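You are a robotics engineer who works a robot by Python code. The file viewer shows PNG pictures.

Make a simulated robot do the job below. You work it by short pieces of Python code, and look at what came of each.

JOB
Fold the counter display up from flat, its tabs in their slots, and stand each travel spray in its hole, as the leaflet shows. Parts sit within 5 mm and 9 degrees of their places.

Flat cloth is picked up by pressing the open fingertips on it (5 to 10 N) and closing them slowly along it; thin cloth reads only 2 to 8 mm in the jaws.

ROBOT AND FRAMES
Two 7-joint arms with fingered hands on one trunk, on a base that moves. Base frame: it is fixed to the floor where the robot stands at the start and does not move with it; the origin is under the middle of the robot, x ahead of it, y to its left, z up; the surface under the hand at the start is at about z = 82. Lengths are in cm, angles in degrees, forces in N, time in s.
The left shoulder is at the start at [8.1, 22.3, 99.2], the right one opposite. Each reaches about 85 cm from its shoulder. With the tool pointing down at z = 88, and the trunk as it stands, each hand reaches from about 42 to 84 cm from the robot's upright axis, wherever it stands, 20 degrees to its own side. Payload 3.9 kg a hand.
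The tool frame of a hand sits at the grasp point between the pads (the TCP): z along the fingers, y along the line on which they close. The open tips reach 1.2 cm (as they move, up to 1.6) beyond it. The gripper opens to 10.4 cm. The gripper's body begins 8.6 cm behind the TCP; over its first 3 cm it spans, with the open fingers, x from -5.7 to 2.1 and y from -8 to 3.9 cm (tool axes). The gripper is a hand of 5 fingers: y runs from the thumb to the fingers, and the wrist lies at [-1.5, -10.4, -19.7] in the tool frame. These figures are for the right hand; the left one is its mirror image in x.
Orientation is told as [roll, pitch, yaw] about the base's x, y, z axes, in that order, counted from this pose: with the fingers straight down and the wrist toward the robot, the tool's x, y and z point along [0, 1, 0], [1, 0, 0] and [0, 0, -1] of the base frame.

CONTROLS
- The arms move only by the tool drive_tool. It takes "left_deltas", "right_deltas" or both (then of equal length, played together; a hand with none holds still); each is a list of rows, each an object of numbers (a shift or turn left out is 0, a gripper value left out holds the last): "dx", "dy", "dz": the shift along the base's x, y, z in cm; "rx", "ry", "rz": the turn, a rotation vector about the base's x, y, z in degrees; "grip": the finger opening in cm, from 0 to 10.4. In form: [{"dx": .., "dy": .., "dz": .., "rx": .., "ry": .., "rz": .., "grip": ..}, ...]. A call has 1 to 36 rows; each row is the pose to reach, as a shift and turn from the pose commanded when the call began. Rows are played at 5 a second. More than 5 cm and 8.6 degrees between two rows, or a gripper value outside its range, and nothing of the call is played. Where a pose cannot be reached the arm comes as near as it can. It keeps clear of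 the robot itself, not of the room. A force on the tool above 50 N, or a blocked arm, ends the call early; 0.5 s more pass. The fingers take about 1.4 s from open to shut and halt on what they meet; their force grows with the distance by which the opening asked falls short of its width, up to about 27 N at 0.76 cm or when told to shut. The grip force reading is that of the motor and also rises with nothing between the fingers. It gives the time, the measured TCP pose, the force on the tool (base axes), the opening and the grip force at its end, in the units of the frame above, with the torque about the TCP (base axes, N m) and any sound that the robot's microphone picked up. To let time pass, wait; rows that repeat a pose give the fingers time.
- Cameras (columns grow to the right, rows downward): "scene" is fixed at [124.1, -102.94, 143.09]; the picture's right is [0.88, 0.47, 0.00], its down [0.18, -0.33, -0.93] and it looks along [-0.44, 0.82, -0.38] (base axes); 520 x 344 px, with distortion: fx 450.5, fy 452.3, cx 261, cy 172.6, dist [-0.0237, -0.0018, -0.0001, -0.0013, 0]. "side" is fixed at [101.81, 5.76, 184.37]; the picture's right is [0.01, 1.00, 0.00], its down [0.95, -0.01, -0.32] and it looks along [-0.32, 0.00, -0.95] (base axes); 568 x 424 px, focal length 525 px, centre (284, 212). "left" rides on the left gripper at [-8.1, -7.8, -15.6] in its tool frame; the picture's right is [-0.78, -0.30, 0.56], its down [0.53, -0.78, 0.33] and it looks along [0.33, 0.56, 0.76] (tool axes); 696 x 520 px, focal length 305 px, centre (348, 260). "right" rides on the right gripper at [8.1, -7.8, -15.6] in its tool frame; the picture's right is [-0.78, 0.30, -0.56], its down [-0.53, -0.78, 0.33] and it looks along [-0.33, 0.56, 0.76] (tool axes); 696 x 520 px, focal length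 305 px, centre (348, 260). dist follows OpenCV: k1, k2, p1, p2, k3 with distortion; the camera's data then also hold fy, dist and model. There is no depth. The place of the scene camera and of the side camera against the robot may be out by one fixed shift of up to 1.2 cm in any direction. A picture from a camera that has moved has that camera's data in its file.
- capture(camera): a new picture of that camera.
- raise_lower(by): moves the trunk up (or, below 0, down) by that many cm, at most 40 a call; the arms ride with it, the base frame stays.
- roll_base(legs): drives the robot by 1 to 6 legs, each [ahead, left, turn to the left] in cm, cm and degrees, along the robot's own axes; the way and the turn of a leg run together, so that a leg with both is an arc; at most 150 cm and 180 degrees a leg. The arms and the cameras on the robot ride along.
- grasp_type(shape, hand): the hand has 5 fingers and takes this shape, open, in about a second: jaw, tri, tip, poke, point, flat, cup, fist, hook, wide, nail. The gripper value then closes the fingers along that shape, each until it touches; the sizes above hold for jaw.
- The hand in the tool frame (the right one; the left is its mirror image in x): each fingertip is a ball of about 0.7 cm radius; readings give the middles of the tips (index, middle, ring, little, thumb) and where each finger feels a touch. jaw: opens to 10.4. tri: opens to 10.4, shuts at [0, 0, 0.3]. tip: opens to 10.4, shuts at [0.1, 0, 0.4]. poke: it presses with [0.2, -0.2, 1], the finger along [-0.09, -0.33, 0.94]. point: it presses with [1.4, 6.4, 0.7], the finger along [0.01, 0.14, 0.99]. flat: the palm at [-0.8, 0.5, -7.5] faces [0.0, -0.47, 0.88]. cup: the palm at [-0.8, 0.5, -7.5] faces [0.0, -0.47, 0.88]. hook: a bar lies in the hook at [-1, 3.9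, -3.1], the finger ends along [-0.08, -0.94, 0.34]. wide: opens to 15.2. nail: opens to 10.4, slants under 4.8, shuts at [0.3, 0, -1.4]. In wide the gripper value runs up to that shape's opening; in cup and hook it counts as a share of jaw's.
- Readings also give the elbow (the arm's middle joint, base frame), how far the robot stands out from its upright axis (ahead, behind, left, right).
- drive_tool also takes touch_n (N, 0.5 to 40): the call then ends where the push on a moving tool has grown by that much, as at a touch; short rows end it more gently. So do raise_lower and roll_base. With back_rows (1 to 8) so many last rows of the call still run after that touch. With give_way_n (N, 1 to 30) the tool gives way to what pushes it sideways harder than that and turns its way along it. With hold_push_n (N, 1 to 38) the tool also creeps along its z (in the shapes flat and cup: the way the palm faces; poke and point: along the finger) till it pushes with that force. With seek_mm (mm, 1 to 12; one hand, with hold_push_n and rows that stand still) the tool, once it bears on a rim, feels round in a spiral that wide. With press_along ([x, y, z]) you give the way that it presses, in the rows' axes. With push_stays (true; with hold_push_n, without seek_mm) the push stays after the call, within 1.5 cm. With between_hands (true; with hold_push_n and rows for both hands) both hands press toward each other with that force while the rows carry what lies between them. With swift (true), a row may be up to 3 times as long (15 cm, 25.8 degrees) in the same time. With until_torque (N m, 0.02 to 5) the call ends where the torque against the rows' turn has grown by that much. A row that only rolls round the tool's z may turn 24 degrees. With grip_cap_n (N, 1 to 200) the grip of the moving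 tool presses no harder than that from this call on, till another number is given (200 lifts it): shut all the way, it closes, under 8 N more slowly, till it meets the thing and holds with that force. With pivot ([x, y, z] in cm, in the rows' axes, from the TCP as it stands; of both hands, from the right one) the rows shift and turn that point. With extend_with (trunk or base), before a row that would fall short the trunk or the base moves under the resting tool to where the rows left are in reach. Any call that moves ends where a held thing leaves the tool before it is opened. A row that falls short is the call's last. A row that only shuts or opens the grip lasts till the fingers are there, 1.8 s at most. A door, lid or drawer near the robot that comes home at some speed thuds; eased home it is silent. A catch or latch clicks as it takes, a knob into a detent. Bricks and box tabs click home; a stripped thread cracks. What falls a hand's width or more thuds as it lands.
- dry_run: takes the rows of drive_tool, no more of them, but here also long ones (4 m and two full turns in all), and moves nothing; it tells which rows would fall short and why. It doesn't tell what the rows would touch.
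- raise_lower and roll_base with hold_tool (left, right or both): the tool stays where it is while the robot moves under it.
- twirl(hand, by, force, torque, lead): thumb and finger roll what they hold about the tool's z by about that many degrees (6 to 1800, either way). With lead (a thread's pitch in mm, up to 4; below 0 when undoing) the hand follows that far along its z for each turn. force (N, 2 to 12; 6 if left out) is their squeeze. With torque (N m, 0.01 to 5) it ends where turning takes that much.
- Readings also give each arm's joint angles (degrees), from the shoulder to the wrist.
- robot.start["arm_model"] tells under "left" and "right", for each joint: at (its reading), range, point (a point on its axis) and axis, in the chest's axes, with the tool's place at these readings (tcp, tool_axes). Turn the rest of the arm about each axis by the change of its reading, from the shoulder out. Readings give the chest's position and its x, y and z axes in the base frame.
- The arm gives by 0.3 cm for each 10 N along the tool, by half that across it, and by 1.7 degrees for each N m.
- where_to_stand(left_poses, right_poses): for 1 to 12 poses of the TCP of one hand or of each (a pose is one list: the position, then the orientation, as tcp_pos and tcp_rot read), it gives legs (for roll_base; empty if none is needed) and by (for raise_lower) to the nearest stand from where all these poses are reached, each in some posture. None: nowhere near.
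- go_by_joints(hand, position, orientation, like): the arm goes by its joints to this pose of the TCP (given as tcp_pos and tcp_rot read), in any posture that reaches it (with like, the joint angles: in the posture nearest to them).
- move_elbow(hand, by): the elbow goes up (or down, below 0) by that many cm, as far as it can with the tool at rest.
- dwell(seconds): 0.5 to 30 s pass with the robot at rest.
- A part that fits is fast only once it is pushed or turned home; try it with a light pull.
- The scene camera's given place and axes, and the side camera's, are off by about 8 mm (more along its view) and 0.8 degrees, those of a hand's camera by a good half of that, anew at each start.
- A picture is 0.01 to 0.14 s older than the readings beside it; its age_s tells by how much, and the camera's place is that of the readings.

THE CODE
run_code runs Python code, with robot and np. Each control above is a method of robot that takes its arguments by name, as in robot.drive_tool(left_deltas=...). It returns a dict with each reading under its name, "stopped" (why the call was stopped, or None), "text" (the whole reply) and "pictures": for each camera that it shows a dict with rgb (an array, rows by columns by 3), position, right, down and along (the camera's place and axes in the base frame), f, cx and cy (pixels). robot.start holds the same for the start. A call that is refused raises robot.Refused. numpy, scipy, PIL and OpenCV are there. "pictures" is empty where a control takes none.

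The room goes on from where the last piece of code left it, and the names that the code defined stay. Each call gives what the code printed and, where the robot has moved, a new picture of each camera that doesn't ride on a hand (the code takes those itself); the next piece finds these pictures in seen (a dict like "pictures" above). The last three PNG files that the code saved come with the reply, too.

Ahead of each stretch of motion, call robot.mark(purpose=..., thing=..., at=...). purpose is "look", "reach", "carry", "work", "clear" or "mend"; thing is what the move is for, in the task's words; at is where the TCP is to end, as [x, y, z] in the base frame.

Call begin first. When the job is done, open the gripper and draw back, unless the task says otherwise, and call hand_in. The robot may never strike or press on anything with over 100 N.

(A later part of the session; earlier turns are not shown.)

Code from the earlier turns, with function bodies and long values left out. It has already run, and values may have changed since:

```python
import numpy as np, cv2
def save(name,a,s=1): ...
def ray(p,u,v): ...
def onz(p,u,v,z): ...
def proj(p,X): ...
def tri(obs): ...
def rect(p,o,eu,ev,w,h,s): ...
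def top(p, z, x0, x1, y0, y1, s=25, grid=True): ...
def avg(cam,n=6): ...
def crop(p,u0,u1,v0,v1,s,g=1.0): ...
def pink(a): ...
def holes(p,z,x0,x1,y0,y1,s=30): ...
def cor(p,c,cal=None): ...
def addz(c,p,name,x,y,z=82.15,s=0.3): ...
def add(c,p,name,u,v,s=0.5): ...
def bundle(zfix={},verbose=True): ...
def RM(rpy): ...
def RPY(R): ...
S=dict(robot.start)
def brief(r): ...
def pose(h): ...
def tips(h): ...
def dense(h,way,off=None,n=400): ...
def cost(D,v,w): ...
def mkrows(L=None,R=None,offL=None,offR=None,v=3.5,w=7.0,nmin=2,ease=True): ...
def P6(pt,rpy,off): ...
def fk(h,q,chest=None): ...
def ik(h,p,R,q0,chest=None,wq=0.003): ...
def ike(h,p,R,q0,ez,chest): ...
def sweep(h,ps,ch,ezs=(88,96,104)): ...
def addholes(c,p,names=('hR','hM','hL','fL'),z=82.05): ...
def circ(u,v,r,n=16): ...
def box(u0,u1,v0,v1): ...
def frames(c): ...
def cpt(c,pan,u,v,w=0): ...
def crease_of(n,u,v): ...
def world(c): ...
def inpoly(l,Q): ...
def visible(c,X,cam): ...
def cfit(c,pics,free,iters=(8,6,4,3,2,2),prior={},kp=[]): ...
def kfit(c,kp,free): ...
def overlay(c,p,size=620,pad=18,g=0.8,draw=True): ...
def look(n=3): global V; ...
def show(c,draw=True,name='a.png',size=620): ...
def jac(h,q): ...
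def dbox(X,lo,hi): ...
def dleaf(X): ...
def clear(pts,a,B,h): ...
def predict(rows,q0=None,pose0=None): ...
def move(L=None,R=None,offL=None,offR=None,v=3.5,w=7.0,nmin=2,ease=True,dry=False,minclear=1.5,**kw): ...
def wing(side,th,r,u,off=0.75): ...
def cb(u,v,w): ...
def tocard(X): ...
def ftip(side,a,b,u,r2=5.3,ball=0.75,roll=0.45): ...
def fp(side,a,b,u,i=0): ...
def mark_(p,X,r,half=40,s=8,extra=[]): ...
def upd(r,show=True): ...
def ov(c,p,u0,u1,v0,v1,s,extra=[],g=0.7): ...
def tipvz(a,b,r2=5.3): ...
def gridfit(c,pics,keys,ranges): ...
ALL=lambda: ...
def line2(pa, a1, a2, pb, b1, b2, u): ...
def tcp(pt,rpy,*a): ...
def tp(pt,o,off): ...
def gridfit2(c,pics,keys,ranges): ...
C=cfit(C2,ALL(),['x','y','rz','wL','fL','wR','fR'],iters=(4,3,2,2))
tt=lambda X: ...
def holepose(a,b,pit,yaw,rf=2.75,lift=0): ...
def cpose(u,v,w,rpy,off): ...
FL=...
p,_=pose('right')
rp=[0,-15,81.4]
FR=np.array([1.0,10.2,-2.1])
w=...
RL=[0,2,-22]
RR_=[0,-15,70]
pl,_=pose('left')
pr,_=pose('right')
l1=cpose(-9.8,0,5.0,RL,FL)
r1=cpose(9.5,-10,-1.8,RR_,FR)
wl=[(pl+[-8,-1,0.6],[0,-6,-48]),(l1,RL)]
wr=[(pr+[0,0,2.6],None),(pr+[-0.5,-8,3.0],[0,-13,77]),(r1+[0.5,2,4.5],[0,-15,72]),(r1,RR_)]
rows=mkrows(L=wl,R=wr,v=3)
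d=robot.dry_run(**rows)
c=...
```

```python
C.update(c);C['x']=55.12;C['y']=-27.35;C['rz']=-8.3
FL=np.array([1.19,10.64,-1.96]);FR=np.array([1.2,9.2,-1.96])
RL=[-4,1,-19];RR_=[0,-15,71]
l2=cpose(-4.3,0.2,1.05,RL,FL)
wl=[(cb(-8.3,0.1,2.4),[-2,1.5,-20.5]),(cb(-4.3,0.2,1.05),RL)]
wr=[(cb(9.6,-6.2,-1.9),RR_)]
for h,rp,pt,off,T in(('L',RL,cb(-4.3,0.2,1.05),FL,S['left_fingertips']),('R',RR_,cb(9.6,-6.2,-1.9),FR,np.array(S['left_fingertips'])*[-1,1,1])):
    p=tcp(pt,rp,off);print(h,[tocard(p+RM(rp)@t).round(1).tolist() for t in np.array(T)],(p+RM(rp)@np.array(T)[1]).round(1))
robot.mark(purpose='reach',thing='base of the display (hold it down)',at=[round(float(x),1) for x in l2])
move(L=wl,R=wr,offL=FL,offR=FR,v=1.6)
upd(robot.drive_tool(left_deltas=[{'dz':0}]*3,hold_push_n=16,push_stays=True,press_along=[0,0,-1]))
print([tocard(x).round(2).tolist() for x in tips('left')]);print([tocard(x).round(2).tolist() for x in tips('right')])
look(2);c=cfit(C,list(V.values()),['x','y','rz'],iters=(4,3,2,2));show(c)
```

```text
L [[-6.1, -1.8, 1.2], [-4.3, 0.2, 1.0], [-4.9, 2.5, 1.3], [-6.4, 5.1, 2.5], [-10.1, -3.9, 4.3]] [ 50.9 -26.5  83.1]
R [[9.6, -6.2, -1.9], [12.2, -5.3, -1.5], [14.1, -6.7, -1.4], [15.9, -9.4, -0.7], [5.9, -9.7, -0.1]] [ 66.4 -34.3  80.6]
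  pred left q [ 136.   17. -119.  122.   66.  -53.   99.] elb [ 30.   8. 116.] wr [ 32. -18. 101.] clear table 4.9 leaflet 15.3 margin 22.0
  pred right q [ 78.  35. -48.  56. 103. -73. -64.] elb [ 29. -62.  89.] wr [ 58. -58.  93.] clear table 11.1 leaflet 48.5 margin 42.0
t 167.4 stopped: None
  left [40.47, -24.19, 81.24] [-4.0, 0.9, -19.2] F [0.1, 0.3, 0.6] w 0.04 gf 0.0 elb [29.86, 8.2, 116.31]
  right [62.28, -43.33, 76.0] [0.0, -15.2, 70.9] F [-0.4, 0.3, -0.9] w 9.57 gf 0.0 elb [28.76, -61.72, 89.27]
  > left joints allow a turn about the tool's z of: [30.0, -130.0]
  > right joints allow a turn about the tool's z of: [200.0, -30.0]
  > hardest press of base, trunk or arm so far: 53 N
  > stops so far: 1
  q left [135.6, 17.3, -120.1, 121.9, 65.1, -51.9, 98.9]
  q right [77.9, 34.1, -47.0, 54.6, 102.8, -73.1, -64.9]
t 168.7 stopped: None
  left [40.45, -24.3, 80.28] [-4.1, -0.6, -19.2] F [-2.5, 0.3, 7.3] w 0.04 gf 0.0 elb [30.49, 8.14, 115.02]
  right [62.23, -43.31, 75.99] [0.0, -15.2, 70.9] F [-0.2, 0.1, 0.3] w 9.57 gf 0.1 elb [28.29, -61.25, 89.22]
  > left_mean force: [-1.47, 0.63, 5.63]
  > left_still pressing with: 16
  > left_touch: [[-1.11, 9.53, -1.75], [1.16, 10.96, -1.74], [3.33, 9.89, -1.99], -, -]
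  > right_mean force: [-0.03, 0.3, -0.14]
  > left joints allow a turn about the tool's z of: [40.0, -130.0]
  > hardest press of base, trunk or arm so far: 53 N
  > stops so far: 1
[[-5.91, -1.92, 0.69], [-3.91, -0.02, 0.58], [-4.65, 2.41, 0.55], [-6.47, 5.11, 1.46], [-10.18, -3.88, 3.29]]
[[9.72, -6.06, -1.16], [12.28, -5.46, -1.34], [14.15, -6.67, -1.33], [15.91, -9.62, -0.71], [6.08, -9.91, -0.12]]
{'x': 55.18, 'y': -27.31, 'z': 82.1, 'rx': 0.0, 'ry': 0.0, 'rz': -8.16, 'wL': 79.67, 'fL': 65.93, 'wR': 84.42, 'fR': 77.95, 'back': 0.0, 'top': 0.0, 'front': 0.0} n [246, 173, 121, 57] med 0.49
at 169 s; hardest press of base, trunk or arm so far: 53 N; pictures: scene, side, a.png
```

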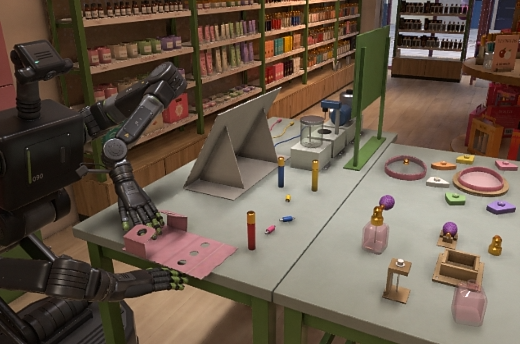

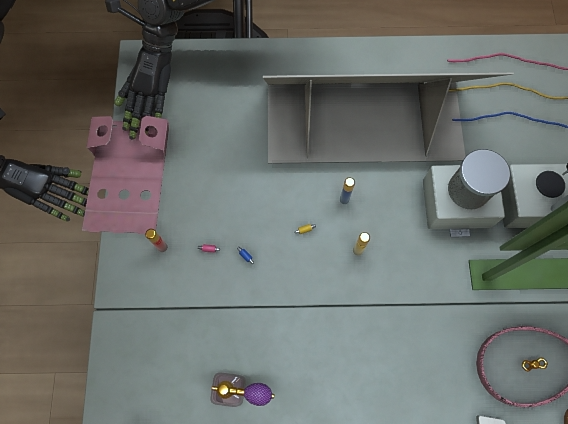

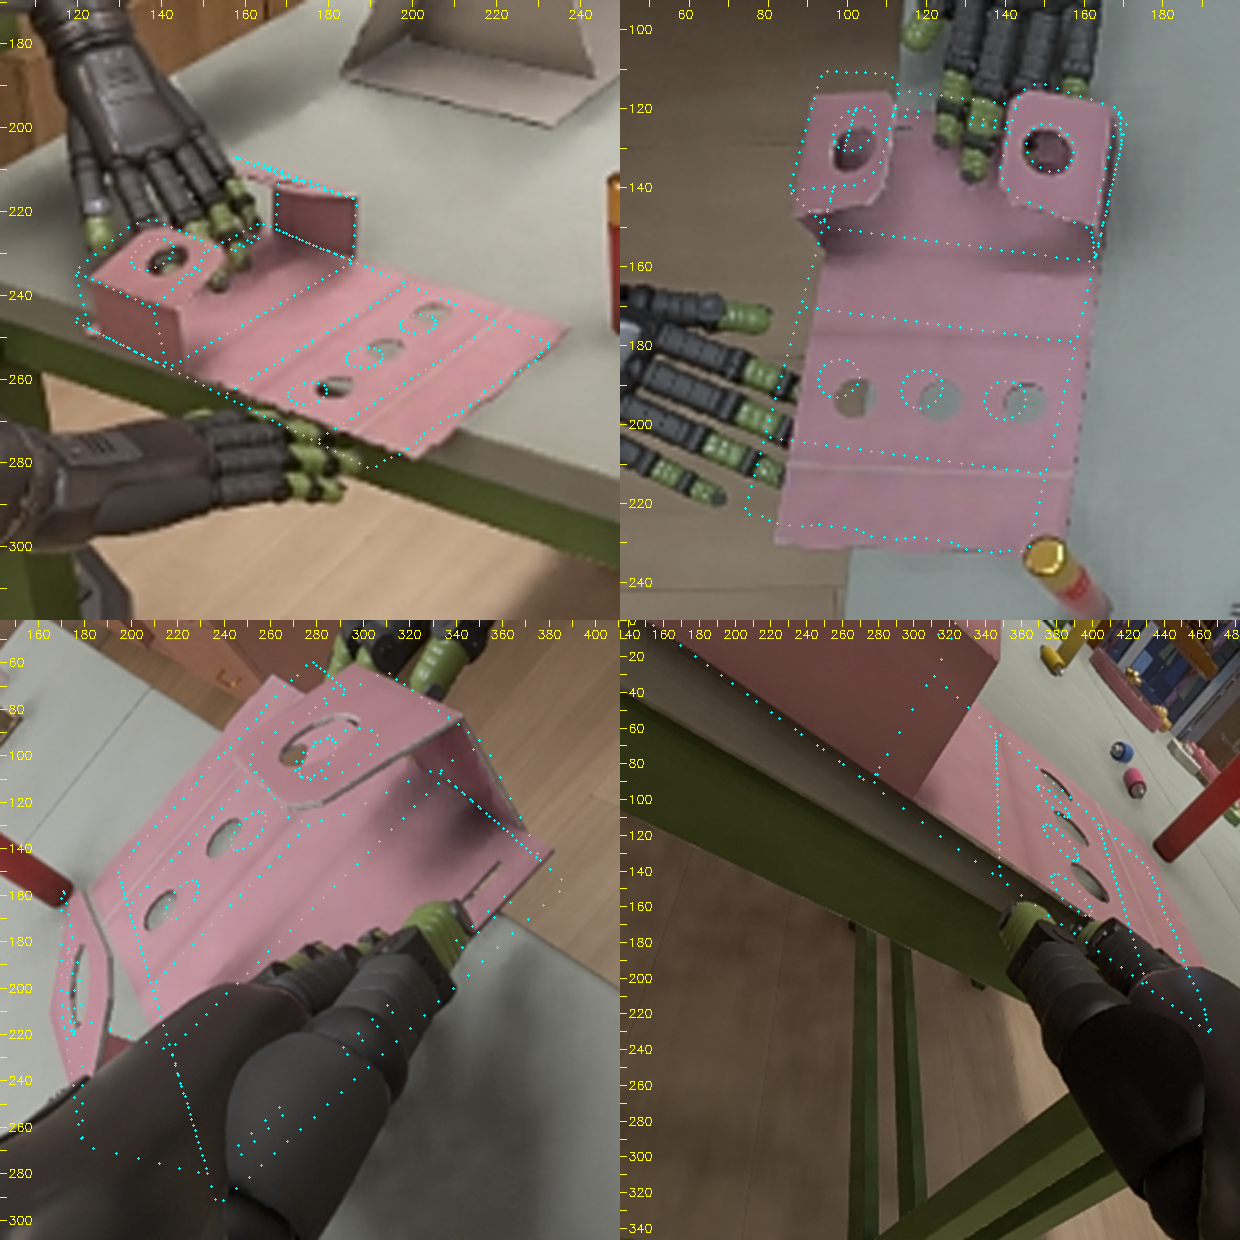

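```python
c=dict(C);c.update(x=55.9,y=-26.9,rz=-3.5)
c=cfit(c,list(V.values()),['x','y','rz'],iters=(12,8,6,4,3,2,2))
c=cfit(c,list(V.values()),['x','y','rz','wL','fL','wR','fR','back'],iters=(4,3,2,2));show(c)
C.update(c)
r=upd(robot.dwell(seconds=0.5))
print([tocard(x).round(2).tolist() for x in tips('left')]);print([tocard(x).round(2).tolist() for x in tips('right')]);print(S['right_fingertips'])
```

```text
{'x': 55.91, 'y': -27.05, 'z': 82.1, 'rx': 0.0, 'ry': 0.0, 'rz': -2.78, 'wL': 79.67, 'fL': 65.93, 'wR': 84.42, 'fR': 77.95, 'back': 0.0, 'top': 0.0, 'front': 0.0} n [331, 309, 228, 73] med 0.27
{'x': 55.91, 'y': -27.07, 'z': 82.1, 'rx': 0.0, 'ry': 0.0, 'rz': -2.78, 'wL': 76.02, 'fL': 72.75, 'wR': 84.26, 'fR': 77.71, 'back': 1.64, 'top': 0.0, 'front': 0.0} n [325, 310, 255, 114] med 0.32
t 169.3 stopped: None
  left [40.47, -24.3, 80.19] [-4.0, -1.2, -19.1] F [-4.9, 0.2, 11.6] w 0.04 gf 0.1 elb [30.81, 7.99, 114.94]
  right [62.09, -43.25, 75.93] [-0.1, -15.2, 70.8] F [-0.5, 0.2, -1.0] w 9.57 gf 0.1 elb [28.29, -61.25, 89.22]
  > left_mean force: [-2.82, 1.17, 9.46]
  > left_still pressing with: 16
  > left_touch: [-, [1.13, 10.94, -1.89], [3.32, 9.89, -2.17], -, -]
  > right_mean force: [0.34, -0.11, -0.23]
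  > hardest press of base, trunk or arm so far: 53 N
  > stops so far: 1
[[-6.55, -1.69, 0.88], [-4.76, 0.11, 0.63], [-5.18, 2.55, 0.57], [-6.75, 5.4, 1.46], [-11.31, -3.19, 3.25]]
[[8.18, -7.24, -1.22], [10.79, -6.9, -1.4], [12.53, -8.28, -1.39], [13.99, -11.39, -0.76], [4.18, -10.71, -0.19]]
[[1.26, 9.62, -2.52], [-1.15, 10.6, -2.06], [-3.21, 9.8, -2.29], [-5.49, 7.48, -3.56], [4.11, 5.58, -4.69]]
at 169 s; hardest press of base, trunk or arm so far: 53 N; pictures: scene, side, a.png
```

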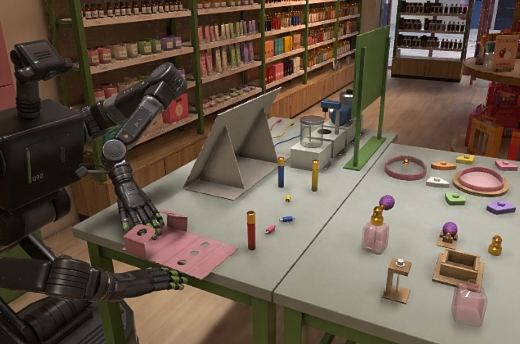

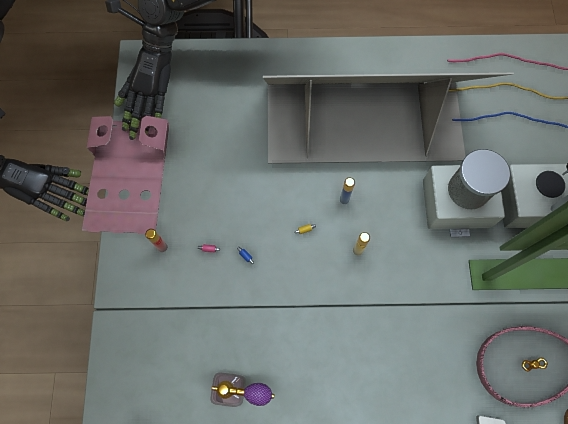

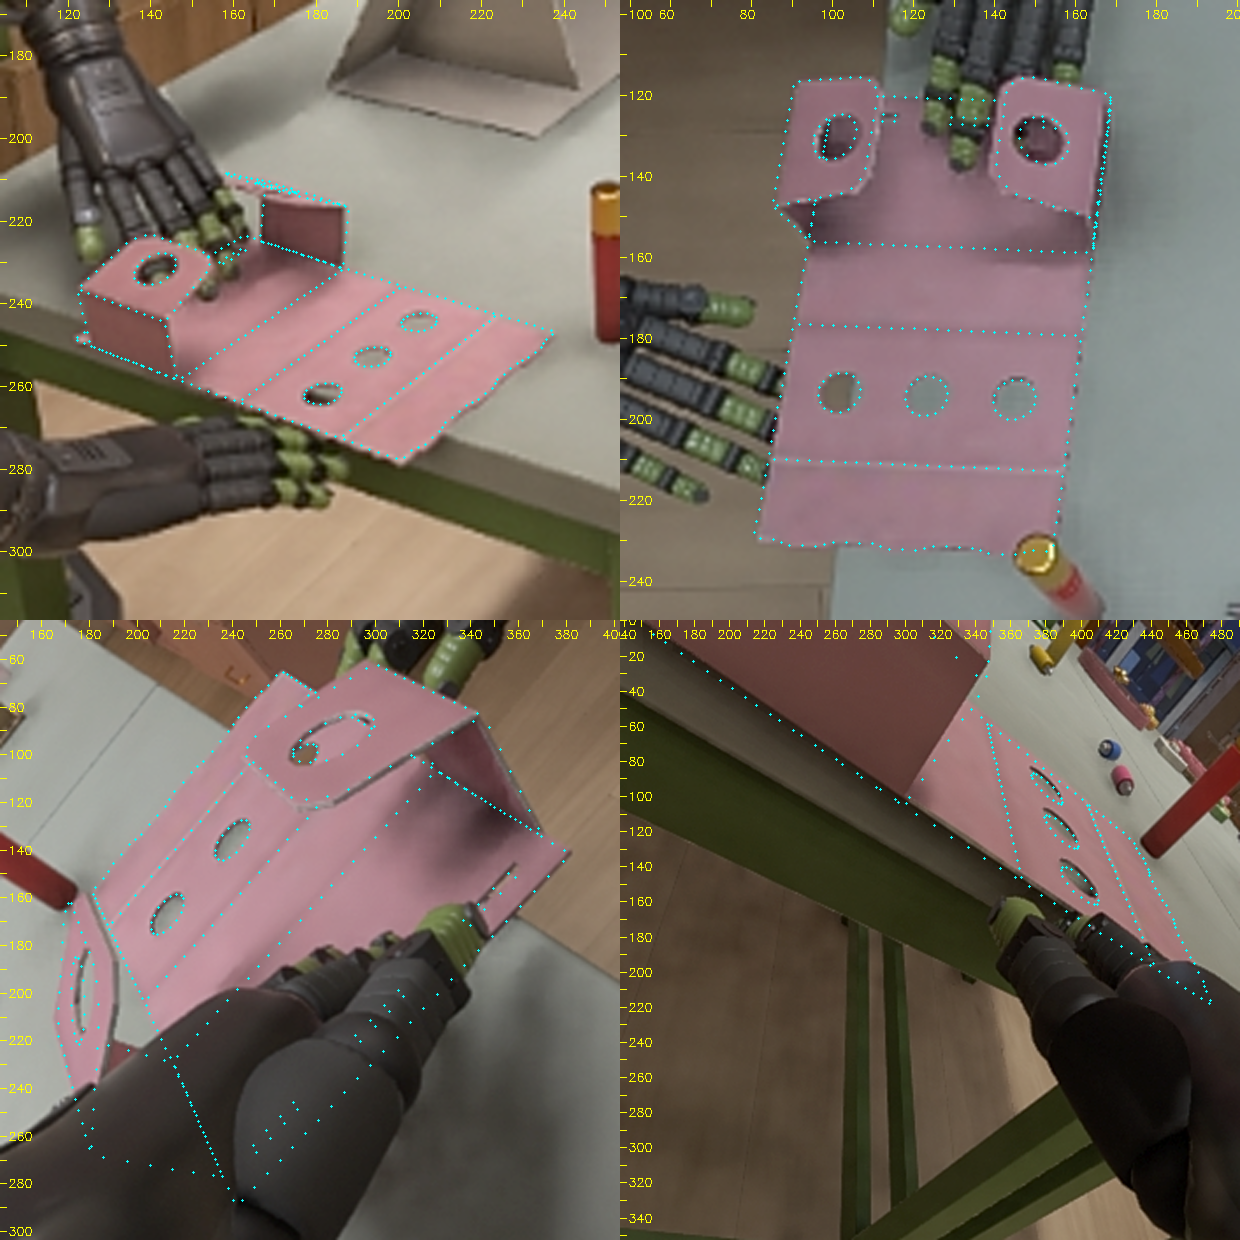

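```python
C.update(wL=80.5,fL=66.5,back=0)
FR=np.array([1.26,9.62,-2.52])
wr=[(cb(9.3,-6.1,-1.15),[0,-15,72]),(cb(9.6,-6.0,0.8),[0,-15,73]),(cb(9.2,-5.2,3.4),[0,-15,79]),(cb(7.2,-4.9,6.8),[0,-14,86]),(cb(3.8,-4.8,9.0),[0,-13,90]),(cb(0.85,-4.8,9.7),[0,-12,92])]
d=move(R=wr,offR=FR,v=1.4,w=4,dry=True)
if 'every row' in d['text']:
    robot.mark(purpose='work',thing='back wall of the display (fold it up)',at=[round(float(x),1) for x in tcp(*wr[-1],FR)])
    move(R=wr,offR=FR,v=1.4,w=4)
    print([tocard(x).round(2).tolist() for x in tips('right')])
    look(2);c=dict(C);c.update(back=80,top=18)
    c=cfit(c,list(V.values()),['x','y','rz','back','top','front'],iters=(12,8,6,4,3,2,2));show(c)
```

```text
pred right q [ 92.  30. -48.  51. 106. -96. -69.] elb [ 31. -59.  96.] wr [ 60. -55. 105.] clear table 10.3 leaflet 42.9 margin 19.0
{'right_deltas': 14} every row is in reach
right fingertips at the last pose, as now bent (base frame): [[56.6, -31.9, 91.8], [58.9, -30.7, 91.5], [61.0, -31.5, 91.7], [63.4, -33.9, 92.4], [53.9, -36.4, 93.1]]
  pred right q [ 92.  30. -48.  51. 106. -96. -69.] elb [ 31. -59.  96.] wr [ 60. -55. 105.] clear table 10.3 leaflet 42.9 margin 19.0
t 172.6 stopped: None
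  left [40.81, -24.59, 80.3] [-3.7, -2.7, -19.2] F [2.5, 0.0, 15.8] w 0.04 gf 0.0 elb [30.8, 8.04, 114.8]
  right [58.17, -40.59, 87.26] [0.0, -12.0, 92.0] F [1.9, 1.0, 0.5] w 0.0 gf 0.1 elb [31.49, -59.1, 95.0]
  > left_still pressing with: 16
  > left_touch: [-, [1.06, 10.64, -1.61], [3.25, 9.65, -1.83], -, -]
  > right_touch: [[1.8, 9.69, -2.36], -, -, -, -]
  > right joints allow a turn about the tool's z of: [220.0, -30.0]
  > hardest press of base, trunk or arm so far: 53 N
  > stops so far: 1
  q right [91.8, 29.7, -47.3, 52.4, 105.6, -95.8, -67.6]
[[0.96, -4.6, 9.51], [3.2, -3.39, 9.32], [5.35, -4.05, 9.44], [7.83, -6.39, 10.2], [-1.56, -9.27, 10.91]]
{'x': 55.94, 'y': -27.14, 'z': 82.1, 'rx': 0.0, 'ry': 0.0, 'rz': -2.85, 'wL': 80.5, 'fL': 66.5, 'wR': 84.26, 'fR': 77.71, 'back': 86.54, 'top': 7.38, 'front': -2.32} n [240, 204, 218, 264] med 0.48
at 173 s; hardest press of base, trunk or arm so far: 53 N; pictures: scene, side, a.png
```

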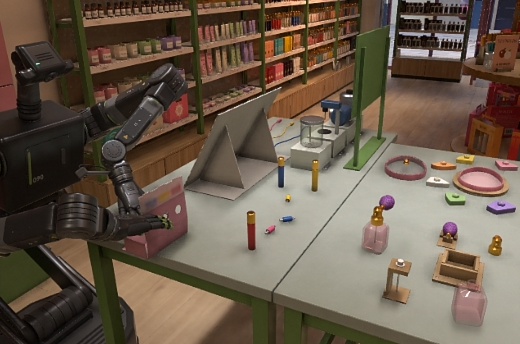

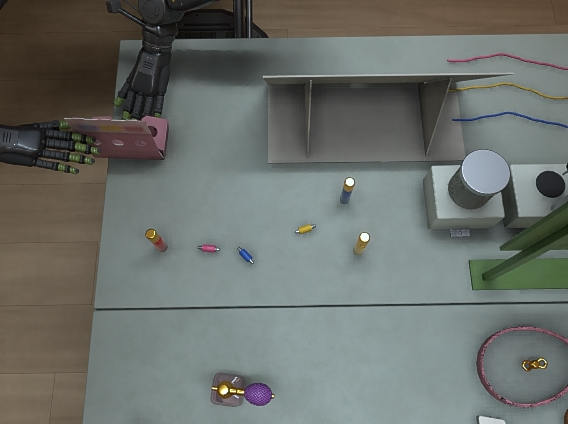

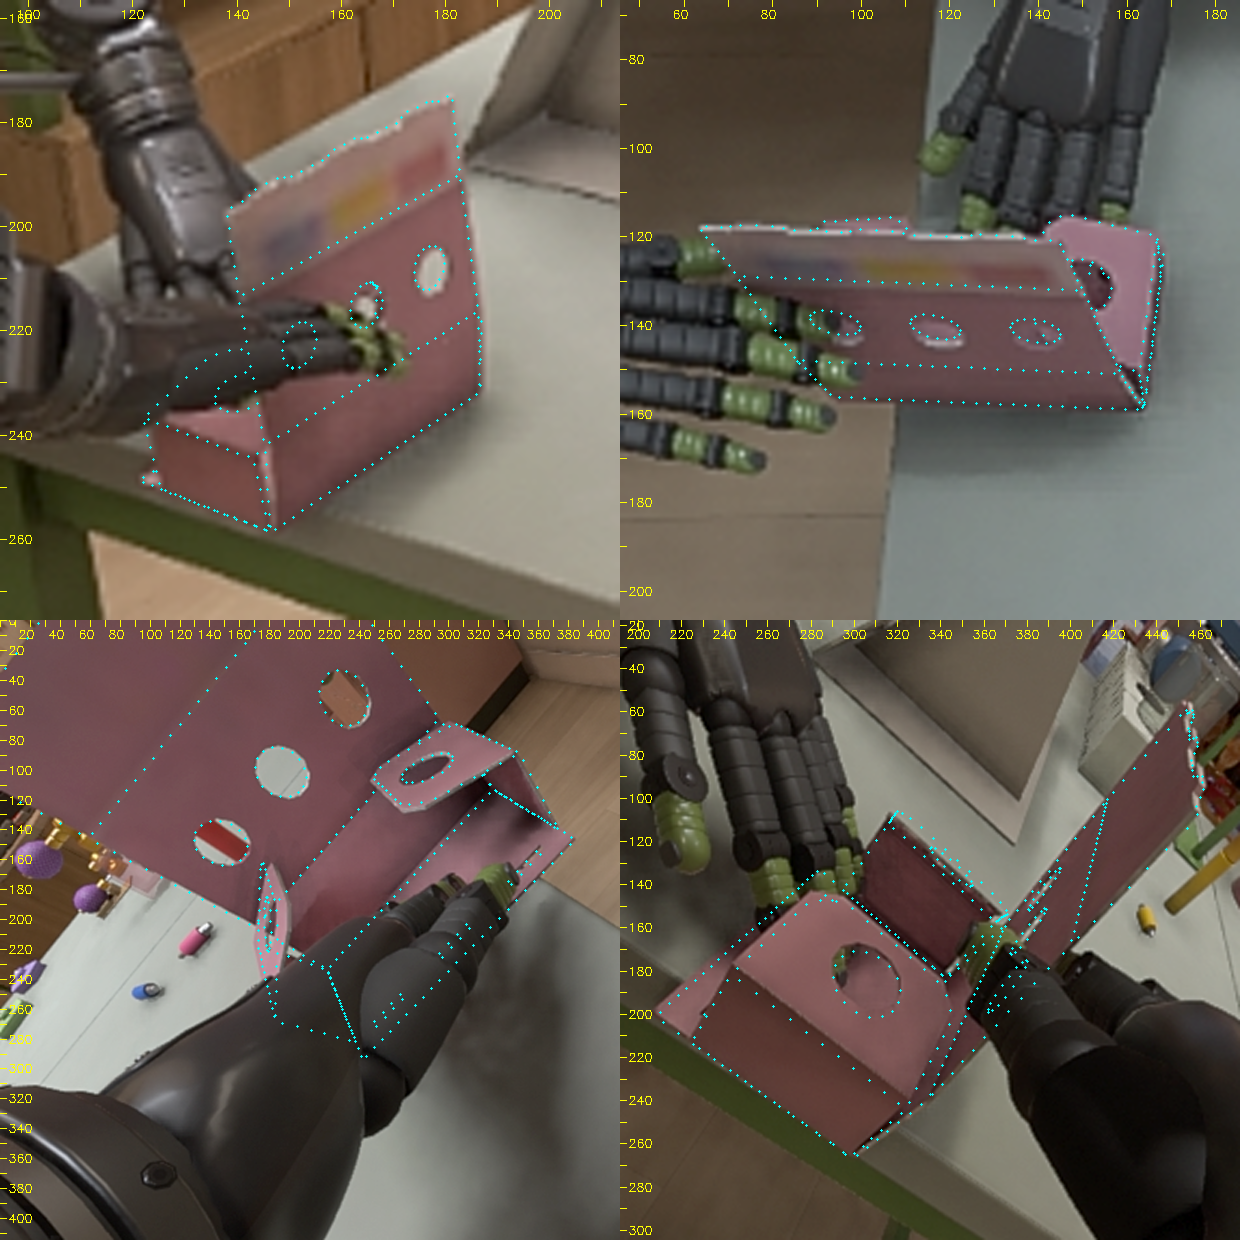

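```python
C.update(c)
wr=[(cb(-0.7,-4.7,10.05),[-2,-12,92]),(cb(-2.1,-4.7,9.7),[-4,-11,91]),(cb(-3.2,-4.7,8.95),[-6,-10,90])]
robot.mark(purpose='work',thing='top of the display (fold it over)',at=[round(float(x),1) for x in tcp(*wr[-1],FR)])
move(R=wr,offR=FR,v=0.9,w=4)
print([tocard(x).round(2).tolist() for x in tips('right')])
look(2);c=dict(C);c.update(back=80,top=55)
c=cfit(c,list(V.values()),['x','y','rz','back','top','front'],iters=(12,8,6,4,3,2,2));show(c)
```

```text
pred right q [ 84.  40. -45.  77. 105. -87. -58.] elb [ 28. -65.  92.] wr [ 53. -54. 105.] clear table 14.5 leaflet 41.7 margin 28.0
t 174.6 stopped: None
  left [40.79, -24.57, 80.29] [-3.9, -2.8, -19.2] F [0.2, 1.0, 16.6] w 0.04 gf 0.2 elb [30.87, 8.07, 114.84]
  right [54.01, -40.9, 87.13] [-5.8, -9.9, 89.7] F [2.1, -1.3, 0.4] w 0.0 gf 0.0 elb [27.65, -64.89, 92.77]
  > left_still pressing with: 16
  > left_touch: [-, [1.12, 10.58, -1.58], -, -, -]
  > right_touch: [[1.74, 9.59, -2.27], -, -, -, -]
  > right joints allow a turn about the tool's z of: [240.0, -110.0]
  > hardest press of base, trunk or arm so far: 53 N
  > stops so far: 1
  q right [84.9, 40.8, -46.3, 77.3, 105.6, -86.4, -57.7]
[[-3.14, -4.75, 9.02], [-0.78, -3.73, 8.92], [1.31, -4.51, 9.28], [3.56, -6.96, 10.35], [-6.01, -9.28, 10.18]]
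{'x': 55.87, 'y': -27.12, 'z': 82.1, 'rx': 0.0, 'ry': 0.0, 'rz': -3.63, 'wL': 80.5, 'fL': 66.5, 'wR': 84.26, 'fR': 77.71, 'back': 89.48, 'top': 44.31, 'front': -2.13} n [302, 261, 269, 278] med 0.49
at 175 s; hardest press of base, trunk or arm so far: 53 N; pictures: scene, side, a.png
```

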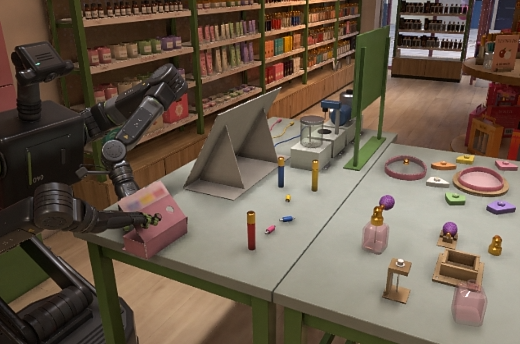

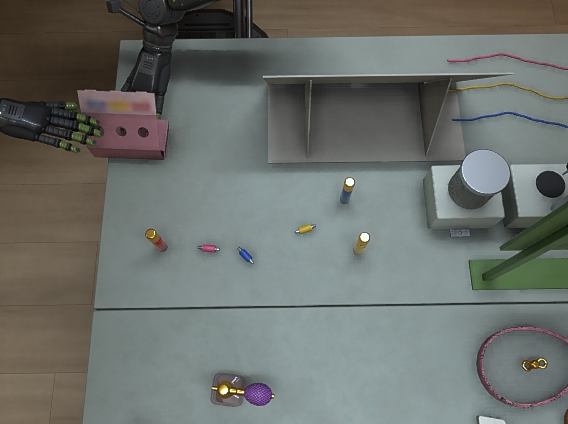

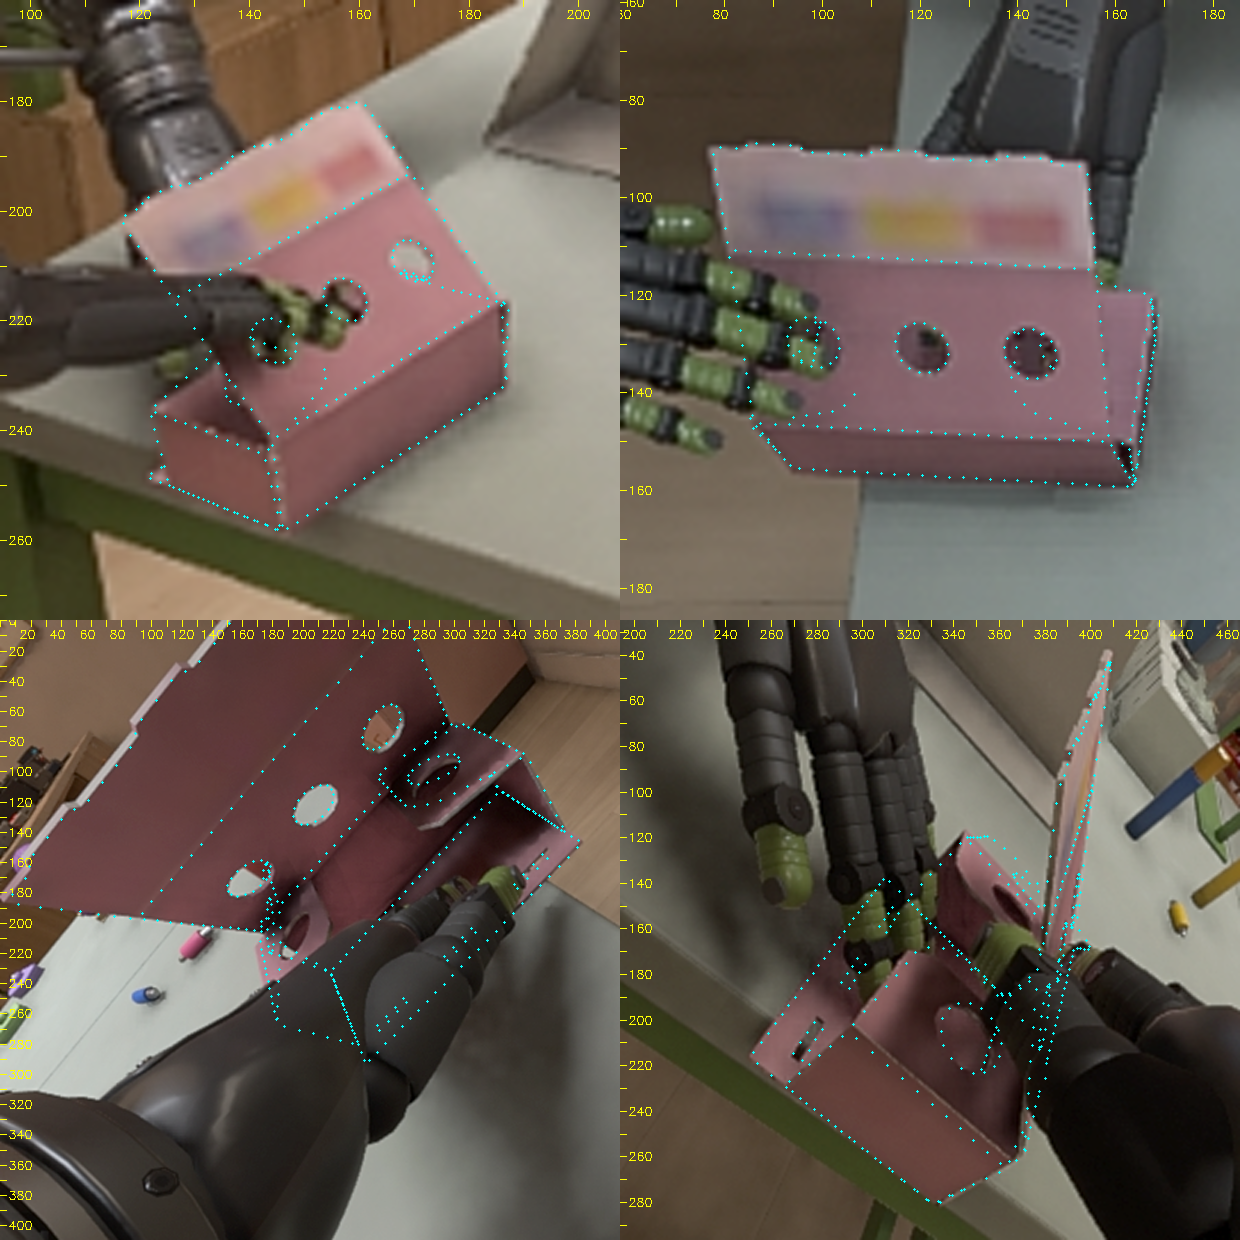

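```python
c=cfit(c,list(V.values()),['x','y','rz','back','top'],iters=(3,2));C.update(c)
wr=[(cb(-4.25,-4.4,8.15),[-6,-10,89]),(cb(-5.0,-4.1,6.9),[-4,-10,88])]
robot.mark(purpose='work',thing='top of the display (fold it over)',at=[round(float(x),1) for x in tcp(*wr[-1],FR)])
move(R=wr,offR=FR,v=0.8,w=4)
print([tocard(x).round(2).tolist() for x in tips('right')])
look(3);c=dict(C);c.update(back=89,top=76,wL=85,fL=90,wR=88,fR=88)
c=cfit(c,list(V.values()),['x','y','rz','back','top','front','wL','fL','wR','fR'],iters=(10,8,6,4,3,2,2));show(c)
save('b.png',np.hstack([V['left']['rgb'],V['right']['rgb']]))
```

```text
{'x': 55.87, 'y': -27.12, 'z': 82.1, 'rx': 0.0, 'ry': 0.0, 'rz': -3.65, 'wL': 80.5, 'fL': 66.5, 'wR': 84.26, 'fR': 77.71, 'back': 89.49, 'top': 44.29, 'front': -2.13} n [302, 262, 270, 278] med 0.48
  pred right q [ 81.  43. -46.  84. 105. -83. -53.] elb [ 26. -66.  91.] wr [ 51. -54. 103.] clear table 12.3 leaflet 40.8 margin 32.0
t 176.5 stopped: None
  left [40.83, -24.58, 80.33] [-3.9, -2.9, -19.2] F [0.6, 0.1, 15.8] w 0.04 gf 0.2 elb [30.87, 8.07, 114.84]
  right [51.69, -39.92, 85.03] [-4.1, -10.3, 88.6] F [0.5, -0.2, 1.4] w 9.61 gf 0.0 elb [26.37, -65.83, 91.23]
  > left_still pressing with: 16
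  > left_touch: [-, [1.05, 10.59, -1.5], -, -, -]
  > right_touch: [[1.51, 9.58, -2.16], -, -, -, -]
  > right joints allow a turn about the tool's z of: [230.0, -120.0]
  > hardest press of base, trunk or arm so far: 53 N
  > stops so far: 1
  q right [80.4, 43.1, -46.0, 84.1, 105.4, -83.3, -53.8]
[[-5.1, -4.07, 7.24], [-2.78, -2.95, 6.87], [-0.69, -3.74, 7.16], [1.6, -6.19, 8.15], [-7.98, -8.51, 8.24]]
{'x': 55.92, 'y': -27.13, 'z': 82.1, 'rx': 0.0, 'ry': 0.0, 'rz': -3.64, 'wL': 75.01, 'fL': 99.74, 'wR': 86.04, 'fR': 87.45, 'back': 94.22, 'top': 70.46, 'front': -7.08} n [257, 203, 275, 236] med 0.49
at 177 s; hardest press of base, trunk or arm so far: 53 N; pictures: scene, side, a.png, b.png
```

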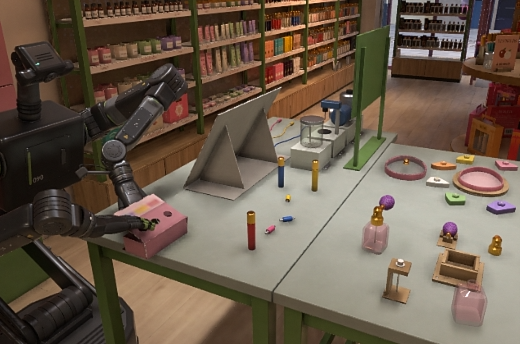

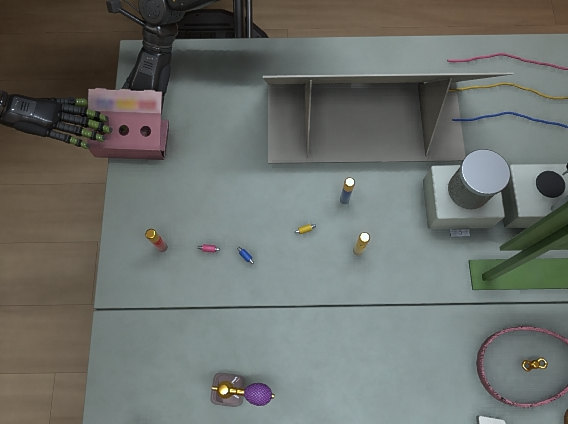

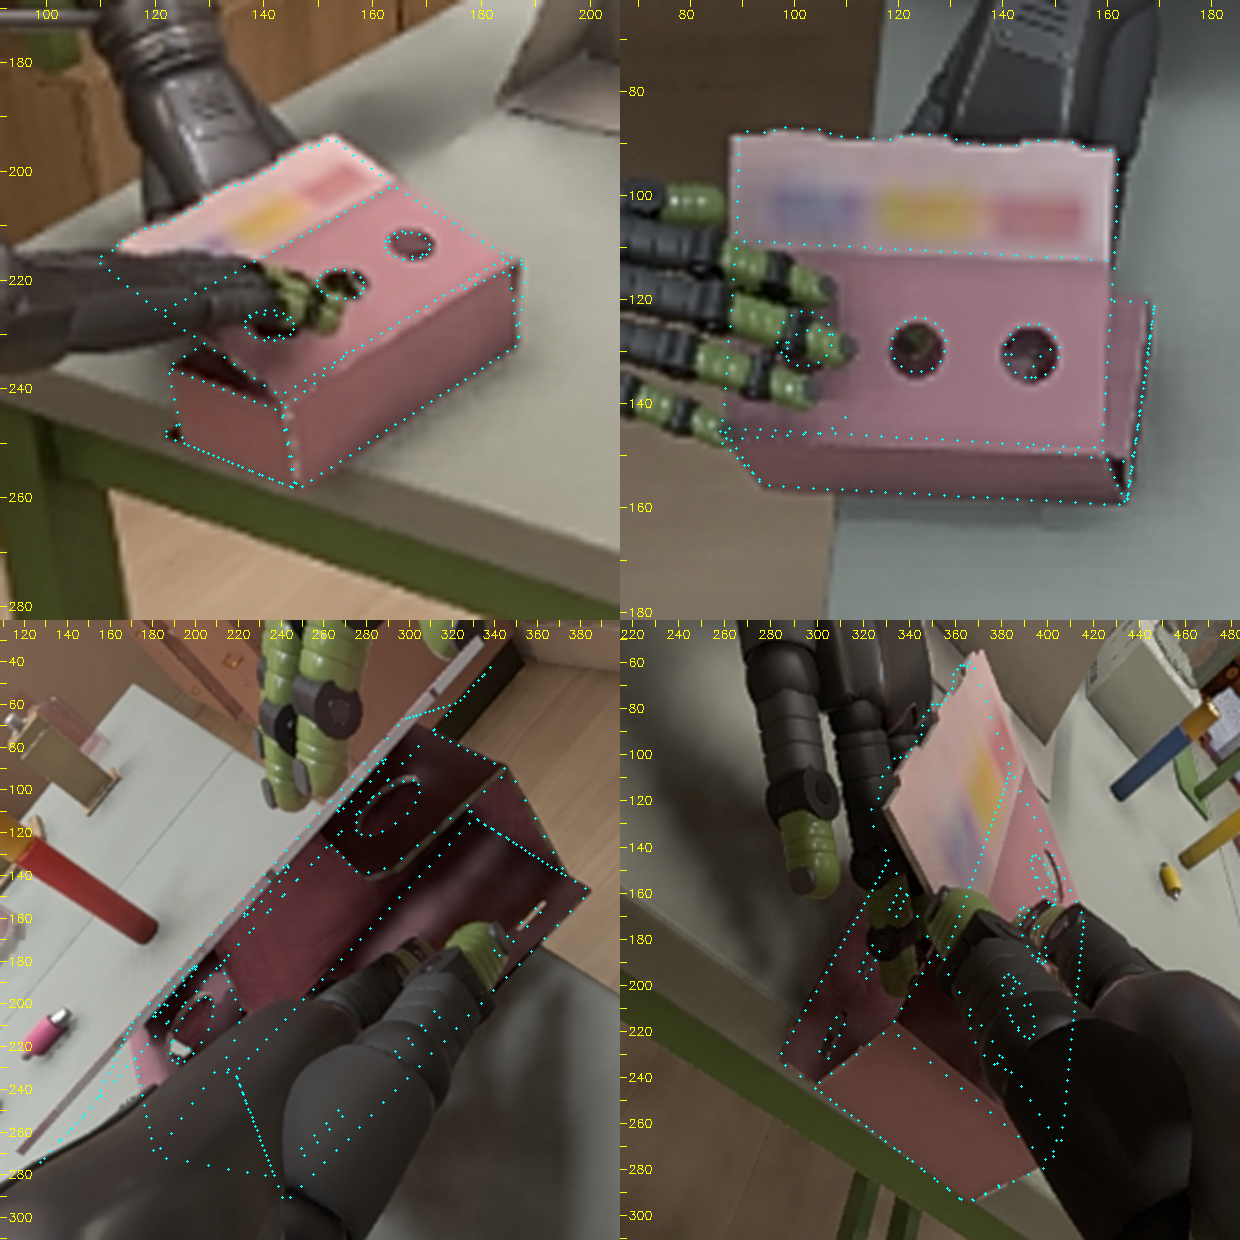

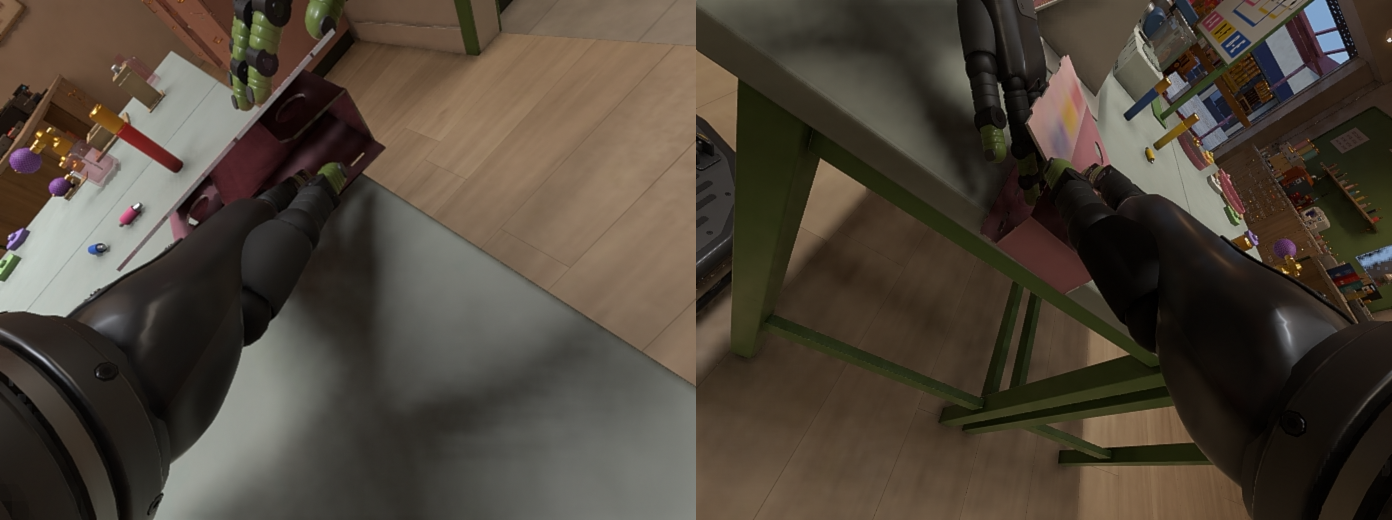

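```python
C.update(x=55.9,y=-27.12,rz=-3.64,back=90,top=71,front=-2,wL=76,fL=99,wR=86,fR=88)
eu=cb(1,0,0)-cb(0,0,0);ev=cb(0,1,0)-cb(0,0,0)
def rowsuvw(l): return [dict(zip(('dx','dy','dz'),[round(float(x),3) for x in a*eu+b*ev+[0,0,w]])) for a,b,w in l]
Lr=rowsuvw([(0,0,0.8),(-0.1,0,1.5),(-1.2,0.1,1.9),(-3,0.3,2.7),(-5,0.6,3.6),(-6.3,0.8,4.3),(-6.7,0.9,4.6)])
Rr_=rowsuvw([(0,0,0),(0,0,0),(0,0,-0.05),(-0.05,0,-0.25),(-0.12,0.1,-0.65),(-0.2,0.25,-1.05),(-0.22,0.3,-1.25)])
d=robot.dry_run(left_deltas=Lr,right_deltas=Rr_);print(d['text'][:100]);predict(dict(left_deltas=Lr,right_deltas=Rr_))
if 'every row' in d['text']:
    p,_=pose('left')
    robot.mark(purpose='clear',thing='base of the display (left hand out from under the top)',at=[round(float(x),1) for x in p+[-6.6,1.3,4.1]])
    upd(robot.drive_tool(left_deltas=Lr,right_deltas=Rr_))
    print([tocard(x).round(2).tolist() for x in tips('left')]);print([tocard(x).round(2).tolist() for x in tips('right')])
    look(3);c=dict(C);c.update(top=84)
    c=cfit(c,list(V.values()),['x','y','rz','back','top','wL','fL','wR','fR'],iters=(8,6,4,3,2,2));show(c)
```

```text
every row is in reach
left fingertips at the last pose, as now bent (base frame): [[42.7, -27.1, 86.
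  pred left q [ 143.   20. -114.  136.   65.  -60.  109.] elb [ 28.  10. 119.] wr [ 24. -17. 104.] clear table 4.5 leaflet 15.1 margin 8.0
  pred right q [ 79.  43. -46.  85. 105. -82. -54.] elb [ 26. -66.  91.] wr [ 51. -53. 102.] clear table 11.1 leaflet 40.5 margin 33.0
t 178.4 stopped: None
  left [33.78, -22.91, 83.75] [-4.2, 1.1, -19.2] F [-0.3, 0.4, -0.8] w 0.04 gf 0.0 elb [28.05, 9.29, 118.4]
  right [51.75, -39.62, 83.77] [-4.2, -10.6, 88.8] F [-0.3, -0.8, 3.2] w 9.61 gf 0.1 elb [26.27, -65.95, 90.63]
  > right_touch: [[1.01, 10.45, -2.54], [-0.85, 10.47, -1.39], -, -, -]
  > left joints allow a turn about the tool's z of: [40.0, -120.0]
  > right joints allow a turn about the tool's z of: [210.0, -120.0]
  > hardest press of base, trunk or arm so far: 53 N
  > stops so far: 1
[[-13.15, -0.83, 4.08], [-11.84, 1.06, 3.35], [-11.98, 3.52, 3.65], [-13.45, 6.28, 4.69], [-17.82, -2.39, 6.6]]
[[-5.13, -3.69, 5.9], [-2.86, -2.64, 5.65], [-0.71, -3.45, 5.95], [1.58, -5.9, 6.93], [-7.99, -8.25, 7.0]]
{'x': 56.07, 'y': -26.65, 'z': 82.1, 'rx': 0.0, 'ry': 0.0, 'rz': -2.59, 'wL': 79.98, 'fL': 89.78, 'wR': 80.25, 'fR': 99.54, 'back': 94.34, 'top': 80.6, 'front': -2.0} n [148, 117, 155, 166] med 0.54
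at 179 s; hardest press of base, trunk or arm so far: 53 N; pictures: scene, side, a.png
```

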